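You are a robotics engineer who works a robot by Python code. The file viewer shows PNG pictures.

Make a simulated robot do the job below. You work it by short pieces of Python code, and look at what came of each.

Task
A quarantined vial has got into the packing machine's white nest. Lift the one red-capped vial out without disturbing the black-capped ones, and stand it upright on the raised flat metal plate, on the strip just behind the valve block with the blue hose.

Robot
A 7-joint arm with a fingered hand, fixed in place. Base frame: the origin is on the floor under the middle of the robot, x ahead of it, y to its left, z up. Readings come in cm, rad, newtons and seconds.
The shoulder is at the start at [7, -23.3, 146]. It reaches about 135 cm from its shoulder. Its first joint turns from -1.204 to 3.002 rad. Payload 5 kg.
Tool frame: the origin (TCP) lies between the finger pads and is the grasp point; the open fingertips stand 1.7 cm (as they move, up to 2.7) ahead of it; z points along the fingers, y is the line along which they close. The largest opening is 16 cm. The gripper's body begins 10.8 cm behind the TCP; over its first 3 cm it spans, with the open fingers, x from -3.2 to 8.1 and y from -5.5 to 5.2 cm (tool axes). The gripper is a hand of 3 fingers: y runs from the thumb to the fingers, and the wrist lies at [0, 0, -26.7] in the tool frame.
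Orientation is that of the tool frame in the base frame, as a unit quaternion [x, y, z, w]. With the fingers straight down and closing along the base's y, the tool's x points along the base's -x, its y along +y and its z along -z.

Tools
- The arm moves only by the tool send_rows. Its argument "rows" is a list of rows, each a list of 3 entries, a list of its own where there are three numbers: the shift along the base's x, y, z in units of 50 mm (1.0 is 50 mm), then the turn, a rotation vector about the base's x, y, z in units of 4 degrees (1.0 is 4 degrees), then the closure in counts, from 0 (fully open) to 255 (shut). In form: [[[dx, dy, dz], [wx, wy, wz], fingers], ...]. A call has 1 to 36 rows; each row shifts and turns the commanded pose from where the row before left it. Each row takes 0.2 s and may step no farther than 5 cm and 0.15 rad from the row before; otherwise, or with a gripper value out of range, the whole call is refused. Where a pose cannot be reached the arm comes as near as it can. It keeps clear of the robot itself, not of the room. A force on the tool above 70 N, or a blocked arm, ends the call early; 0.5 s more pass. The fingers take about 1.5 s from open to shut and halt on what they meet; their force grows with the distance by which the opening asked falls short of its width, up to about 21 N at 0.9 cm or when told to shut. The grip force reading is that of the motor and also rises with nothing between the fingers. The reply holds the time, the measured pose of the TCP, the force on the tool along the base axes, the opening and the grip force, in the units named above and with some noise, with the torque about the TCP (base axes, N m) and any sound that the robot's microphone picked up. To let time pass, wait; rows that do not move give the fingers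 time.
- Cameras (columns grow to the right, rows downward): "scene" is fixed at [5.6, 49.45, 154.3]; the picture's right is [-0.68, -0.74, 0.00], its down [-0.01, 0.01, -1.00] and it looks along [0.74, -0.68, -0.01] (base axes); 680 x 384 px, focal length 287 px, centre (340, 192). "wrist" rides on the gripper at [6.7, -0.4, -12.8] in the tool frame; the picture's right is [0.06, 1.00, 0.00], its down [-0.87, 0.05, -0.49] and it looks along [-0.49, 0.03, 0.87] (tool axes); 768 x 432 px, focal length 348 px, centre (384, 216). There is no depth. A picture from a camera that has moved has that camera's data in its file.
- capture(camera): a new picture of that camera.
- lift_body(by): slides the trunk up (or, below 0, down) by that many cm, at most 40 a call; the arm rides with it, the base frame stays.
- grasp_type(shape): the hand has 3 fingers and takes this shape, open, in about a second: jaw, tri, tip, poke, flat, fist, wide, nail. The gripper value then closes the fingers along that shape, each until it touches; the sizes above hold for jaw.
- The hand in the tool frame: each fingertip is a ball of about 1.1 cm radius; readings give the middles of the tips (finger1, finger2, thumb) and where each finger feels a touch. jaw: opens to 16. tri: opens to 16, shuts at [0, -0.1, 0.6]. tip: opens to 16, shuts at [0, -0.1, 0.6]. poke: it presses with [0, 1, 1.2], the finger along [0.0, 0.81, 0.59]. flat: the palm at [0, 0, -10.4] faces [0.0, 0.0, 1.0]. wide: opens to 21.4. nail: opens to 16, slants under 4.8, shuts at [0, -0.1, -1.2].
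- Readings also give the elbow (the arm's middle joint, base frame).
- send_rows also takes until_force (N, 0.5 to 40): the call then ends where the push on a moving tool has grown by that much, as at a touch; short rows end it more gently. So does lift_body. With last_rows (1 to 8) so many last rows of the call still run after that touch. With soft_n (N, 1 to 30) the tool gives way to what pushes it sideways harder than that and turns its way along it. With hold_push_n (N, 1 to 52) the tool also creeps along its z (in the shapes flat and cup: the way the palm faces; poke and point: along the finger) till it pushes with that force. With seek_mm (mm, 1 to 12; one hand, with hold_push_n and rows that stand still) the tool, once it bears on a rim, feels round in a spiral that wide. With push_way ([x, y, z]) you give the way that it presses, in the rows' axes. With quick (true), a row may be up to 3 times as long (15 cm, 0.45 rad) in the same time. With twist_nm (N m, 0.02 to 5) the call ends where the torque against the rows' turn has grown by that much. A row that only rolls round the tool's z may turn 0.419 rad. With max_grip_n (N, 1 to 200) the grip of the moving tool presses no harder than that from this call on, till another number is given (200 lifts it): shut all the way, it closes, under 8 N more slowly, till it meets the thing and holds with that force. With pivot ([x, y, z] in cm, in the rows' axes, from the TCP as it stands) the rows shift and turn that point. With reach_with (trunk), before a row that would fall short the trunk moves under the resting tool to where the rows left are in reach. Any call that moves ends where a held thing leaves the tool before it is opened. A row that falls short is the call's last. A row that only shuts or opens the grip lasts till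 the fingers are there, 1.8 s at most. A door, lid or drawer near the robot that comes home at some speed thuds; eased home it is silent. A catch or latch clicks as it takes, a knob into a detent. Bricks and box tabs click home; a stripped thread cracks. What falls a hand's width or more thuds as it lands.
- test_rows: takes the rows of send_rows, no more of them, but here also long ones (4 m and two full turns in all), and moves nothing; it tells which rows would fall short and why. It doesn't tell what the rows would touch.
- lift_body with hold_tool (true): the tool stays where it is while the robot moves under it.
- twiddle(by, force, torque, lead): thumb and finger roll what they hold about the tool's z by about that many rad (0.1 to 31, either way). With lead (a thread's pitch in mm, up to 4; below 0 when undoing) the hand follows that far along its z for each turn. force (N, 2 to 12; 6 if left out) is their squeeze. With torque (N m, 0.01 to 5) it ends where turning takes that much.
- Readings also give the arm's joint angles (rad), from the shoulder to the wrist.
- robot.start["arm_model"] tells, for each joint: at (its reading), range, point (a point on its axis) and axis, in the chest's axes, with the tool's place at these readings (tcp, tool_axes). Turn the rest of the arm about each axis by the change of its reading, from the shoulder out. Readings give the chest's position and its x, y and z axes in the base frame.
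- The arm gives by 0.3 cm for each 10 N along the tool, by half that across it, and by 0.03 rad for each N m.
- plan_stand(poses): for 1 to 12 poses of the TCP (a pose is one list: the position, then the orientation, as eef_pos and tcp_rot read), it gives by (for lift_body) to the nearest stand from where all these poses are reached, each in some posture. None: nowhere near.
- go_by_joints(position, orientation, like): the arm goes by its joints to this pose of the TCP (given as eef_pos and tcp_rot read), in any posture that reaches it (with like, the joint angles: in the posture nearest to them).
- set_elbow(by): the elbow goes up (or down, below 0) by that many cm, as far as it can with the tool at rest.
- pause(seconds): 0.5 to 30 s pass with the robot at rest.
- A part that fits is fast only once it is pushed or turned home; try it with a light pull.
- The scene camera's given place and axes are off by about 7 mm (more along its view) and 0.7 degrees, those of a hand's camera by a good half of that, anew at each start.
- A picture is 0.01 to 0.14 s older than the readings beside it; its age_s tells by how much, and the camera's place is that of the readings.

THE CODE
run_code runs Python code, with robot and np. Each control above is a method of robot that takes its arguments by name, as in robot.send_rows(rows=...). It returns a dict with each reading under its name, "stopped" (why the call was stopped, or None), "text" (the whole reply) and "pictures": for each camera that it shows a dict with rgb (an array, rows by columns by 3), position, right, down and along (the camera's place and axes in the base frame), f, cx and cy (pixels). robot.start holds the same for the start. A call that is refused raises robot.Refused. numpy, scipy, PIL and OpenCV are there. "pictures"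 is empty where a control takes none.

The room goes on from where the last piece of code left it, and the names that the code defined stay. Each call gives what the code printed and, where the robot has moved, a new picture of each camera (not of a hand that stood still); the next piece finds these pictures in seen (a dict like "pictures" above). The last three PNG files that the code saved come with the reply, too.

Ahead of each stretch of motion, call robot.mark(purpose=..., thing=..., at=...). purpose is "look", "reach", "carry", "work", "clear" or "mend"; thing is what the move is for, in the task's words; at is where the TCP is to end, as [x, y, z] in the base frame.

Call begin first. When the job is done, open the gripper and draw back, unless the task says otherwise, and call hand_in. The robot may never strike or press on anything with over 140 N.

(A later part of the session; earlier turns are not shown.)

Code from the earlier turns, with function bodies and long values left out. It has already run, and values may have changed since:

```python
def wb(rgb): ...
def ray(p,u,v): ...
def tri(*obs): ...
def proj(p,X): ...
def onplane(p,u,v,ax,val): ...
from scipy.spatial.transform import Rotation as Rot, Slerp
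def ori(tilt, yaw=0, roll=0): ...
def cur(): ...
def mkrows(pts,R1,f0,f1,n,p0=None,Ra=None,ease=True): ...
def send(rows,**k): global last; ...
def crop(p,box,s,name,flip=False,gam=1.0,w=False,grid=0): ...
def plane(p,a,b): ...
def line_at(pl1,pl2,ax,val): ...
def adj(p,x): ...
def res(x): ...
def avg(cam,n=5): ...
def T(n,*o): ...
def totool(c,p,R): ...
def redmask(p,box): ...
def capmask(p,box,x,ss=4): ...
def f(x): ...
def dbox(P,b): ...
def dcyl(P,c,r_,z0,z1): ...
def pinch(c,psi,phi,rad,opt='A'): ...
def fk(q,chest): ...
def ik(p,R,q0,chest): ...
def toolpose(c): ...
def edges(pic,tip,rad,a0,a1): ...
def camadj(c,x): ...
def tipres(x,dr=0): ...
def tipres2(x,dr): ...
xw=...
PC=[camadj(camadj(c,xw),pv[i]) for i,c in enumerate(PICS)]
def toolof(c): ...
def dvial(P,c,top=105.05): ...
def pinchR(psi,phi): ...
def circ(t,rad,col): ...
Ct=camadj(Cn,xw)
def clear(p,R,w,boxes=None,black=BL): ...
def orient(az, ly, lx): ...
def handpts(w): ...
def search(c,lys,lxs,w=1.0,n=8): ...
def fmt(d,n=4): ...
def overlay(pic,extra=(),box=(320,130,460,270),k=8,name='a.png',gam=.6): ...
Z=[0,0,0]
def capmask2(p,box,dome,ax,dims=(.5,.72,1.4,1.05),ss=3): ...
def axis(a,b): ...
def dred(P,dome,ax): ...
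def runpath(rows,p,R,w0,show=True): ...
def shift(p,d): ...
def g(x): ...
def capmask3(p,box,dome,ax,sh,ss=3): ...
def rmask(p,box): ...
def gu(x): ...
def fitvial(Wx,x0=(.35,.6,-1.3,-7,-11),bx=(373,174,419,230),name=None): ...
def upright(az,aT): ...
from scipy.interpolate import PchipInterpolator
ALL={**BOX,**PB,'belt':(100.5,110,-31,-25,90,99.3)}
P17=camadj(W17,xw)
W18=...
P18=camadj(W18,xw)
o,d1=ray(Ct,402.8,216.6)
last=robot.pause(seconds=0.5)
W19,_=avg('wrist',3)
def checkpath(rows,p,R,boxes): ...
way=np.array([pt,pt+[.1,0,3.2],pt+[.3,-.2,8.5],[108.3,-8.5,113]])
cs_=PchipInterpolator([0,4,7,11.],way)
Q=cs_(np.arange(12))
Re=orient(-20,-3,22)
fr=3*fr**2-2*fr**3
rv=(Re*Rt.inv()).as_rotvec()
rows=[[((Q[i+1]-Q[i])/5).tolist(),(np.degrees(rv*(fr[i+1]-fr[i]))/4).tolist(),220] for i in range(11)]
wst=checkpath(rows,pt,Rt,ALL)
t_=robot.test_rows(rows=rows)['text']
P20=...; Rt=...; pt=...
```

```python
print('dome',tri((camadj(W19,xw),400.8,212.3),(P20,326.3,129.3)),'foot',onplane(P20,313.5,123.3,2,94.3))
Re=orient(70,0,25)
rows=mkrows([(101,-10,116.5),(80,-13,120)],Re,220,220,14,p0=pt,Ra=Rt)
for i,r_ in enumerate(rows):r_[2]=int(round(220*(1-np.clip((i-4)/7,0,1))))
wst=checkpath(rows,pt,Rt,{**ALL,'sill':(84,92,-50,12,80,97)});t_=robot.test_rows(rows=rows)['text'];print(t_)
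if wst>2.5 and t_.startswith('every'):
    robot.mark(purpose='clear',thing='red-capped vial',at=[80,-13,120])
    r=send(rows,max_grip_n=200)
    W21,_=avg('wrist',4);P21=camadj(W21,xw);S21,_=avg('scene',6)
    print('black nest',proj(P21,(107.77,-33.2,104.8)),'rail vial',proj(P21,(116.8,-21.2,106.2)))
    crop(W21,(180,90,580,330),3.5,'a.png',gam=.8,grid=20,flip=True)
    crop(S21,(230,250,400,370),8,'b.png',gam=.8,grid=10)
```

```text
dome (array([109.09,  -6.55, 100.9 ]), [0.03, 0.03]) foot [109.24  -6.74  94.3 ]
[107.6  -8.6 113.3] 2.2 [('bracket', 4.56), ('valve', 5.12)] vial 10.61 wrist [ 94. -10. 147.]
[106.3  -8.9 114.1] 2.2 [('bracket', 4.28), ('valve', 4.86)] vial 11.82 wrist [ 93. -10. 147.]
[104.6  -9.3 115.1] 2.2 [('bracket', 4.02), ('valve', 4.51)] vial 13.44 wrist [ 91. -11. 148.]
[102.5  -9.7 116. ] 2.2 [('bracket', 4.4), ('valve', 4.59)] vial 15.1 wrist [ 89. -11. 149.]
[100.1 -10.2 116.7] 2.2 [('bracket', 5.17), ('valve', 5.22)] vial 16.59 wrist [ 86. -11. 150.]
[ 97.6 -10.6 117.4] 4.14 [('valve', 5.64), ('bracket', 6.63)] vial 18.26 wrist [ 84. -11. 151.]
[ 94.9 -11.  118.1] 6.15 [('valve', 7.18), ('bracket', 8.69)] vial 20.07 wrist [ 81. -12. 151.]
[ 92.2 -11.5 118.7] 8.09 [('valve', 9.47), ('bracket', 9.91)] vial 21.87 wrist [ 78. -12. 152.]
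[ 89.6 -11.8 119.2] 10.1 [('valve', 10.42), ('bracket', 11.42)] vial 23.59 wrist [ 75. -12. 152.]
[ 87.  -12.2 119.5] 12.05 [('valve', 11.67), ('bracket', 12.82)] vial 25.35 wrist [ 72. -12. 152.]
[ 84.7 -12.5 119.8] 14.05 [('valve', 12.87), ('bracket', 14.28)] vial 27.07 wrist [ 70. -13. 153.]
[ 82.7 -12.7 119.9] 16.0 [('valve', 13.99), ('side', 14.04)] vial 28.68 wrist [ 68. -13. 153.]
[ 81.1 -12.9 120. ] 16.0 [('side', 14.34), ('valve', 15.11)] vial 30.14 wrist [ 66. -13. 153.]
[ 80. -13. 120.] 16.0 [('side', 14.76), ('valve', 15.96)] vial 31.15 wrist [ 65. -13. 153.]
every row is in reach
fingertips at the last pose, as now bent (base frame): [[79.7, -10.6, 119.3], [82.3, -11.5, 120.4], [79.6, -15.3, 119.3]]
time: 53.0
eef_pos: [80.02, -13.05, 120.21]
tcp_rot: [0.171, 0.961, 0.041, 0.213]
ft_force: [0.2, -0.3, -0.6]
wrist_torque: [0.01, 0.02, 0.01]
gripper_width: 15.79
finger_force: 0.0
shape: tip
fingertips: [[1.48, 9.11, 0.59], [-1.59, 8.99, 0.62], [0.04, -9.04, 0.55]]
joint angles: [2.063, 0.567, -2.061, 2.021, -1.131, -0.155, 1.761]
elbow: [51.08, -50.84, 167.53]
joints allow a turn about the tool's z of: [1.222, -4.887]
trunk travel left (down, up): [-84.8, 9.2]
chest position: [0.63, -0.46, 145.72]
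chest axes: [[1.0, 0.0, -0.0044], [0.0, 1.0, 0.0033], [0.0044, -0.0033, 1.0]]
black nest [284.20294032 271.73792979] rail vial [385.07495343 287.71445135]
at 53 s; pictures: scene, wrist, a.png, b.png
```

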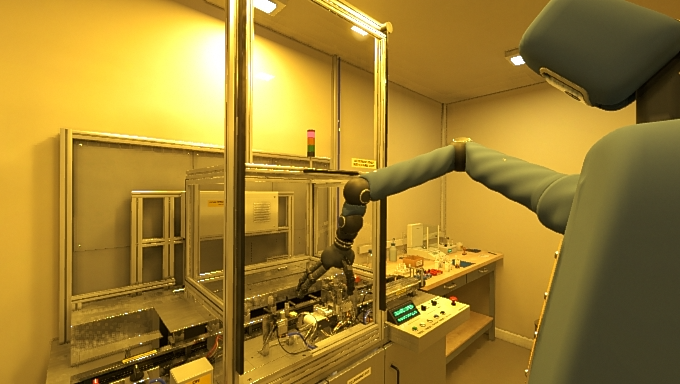

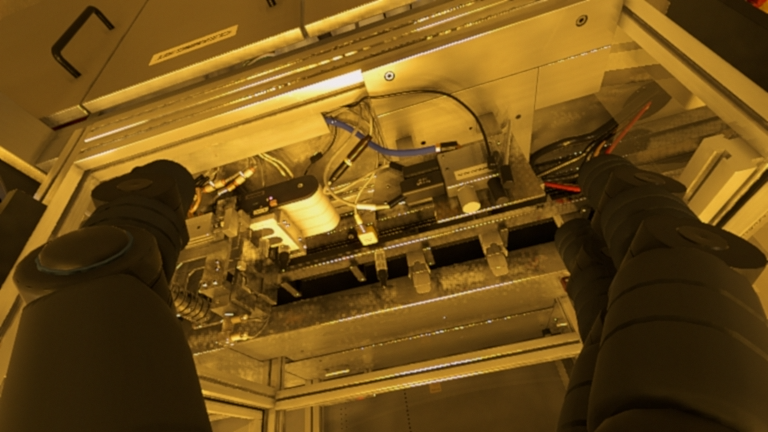

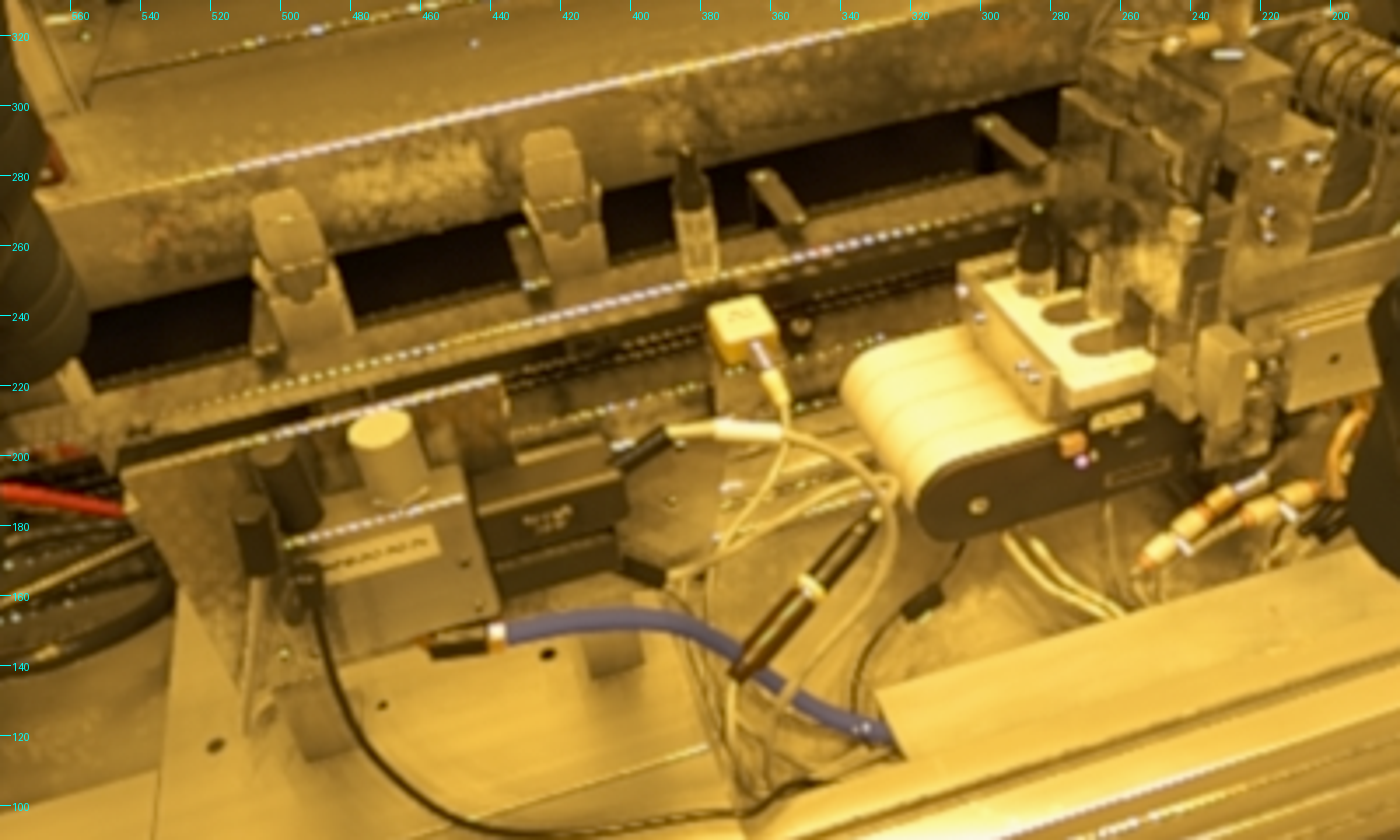

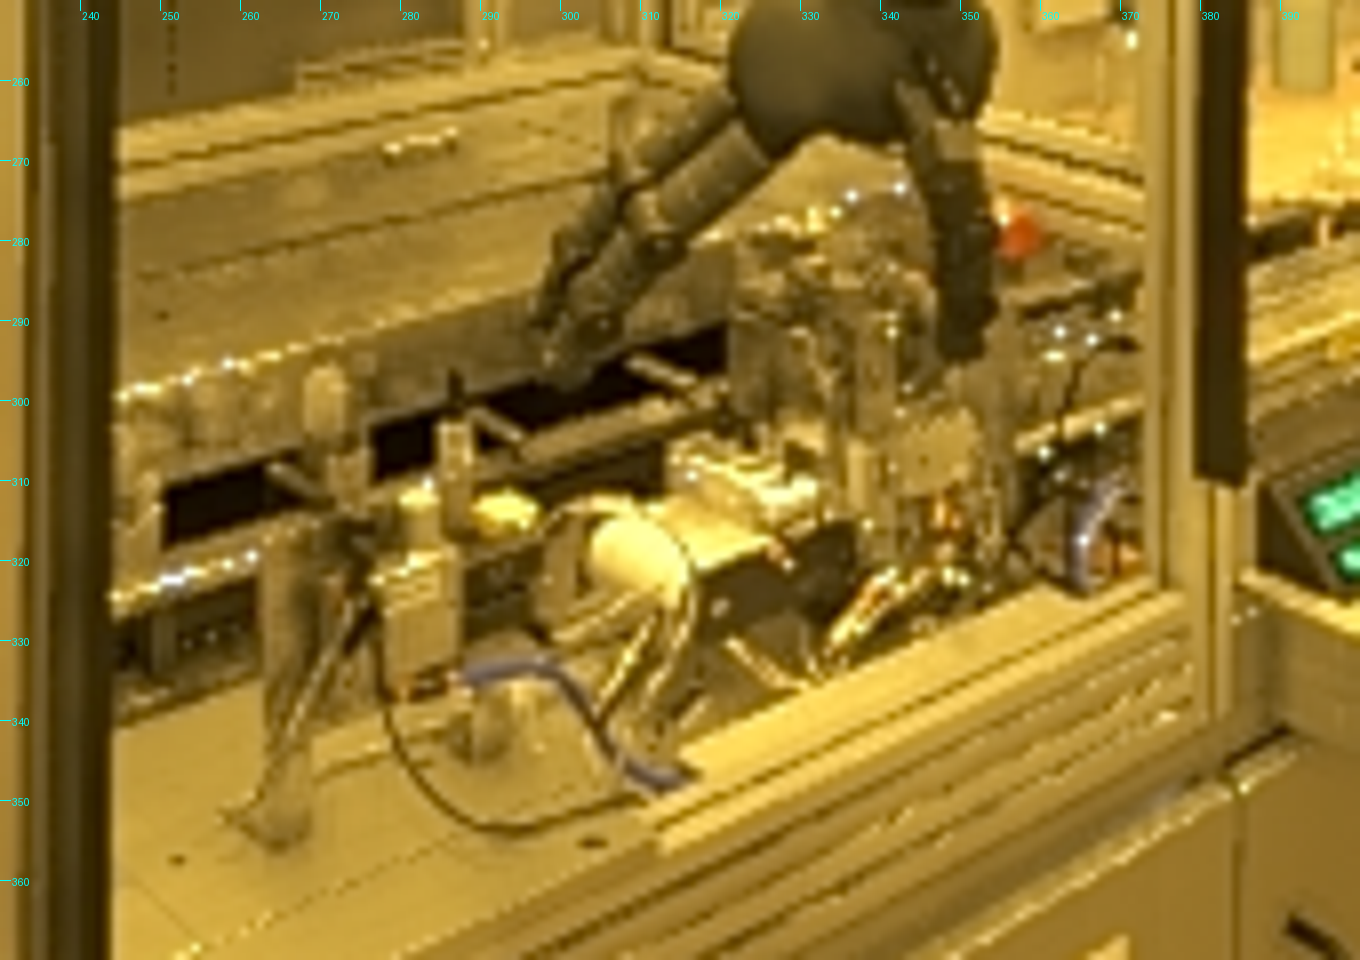

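Request:
hand_in()

```text
Handed in.
```

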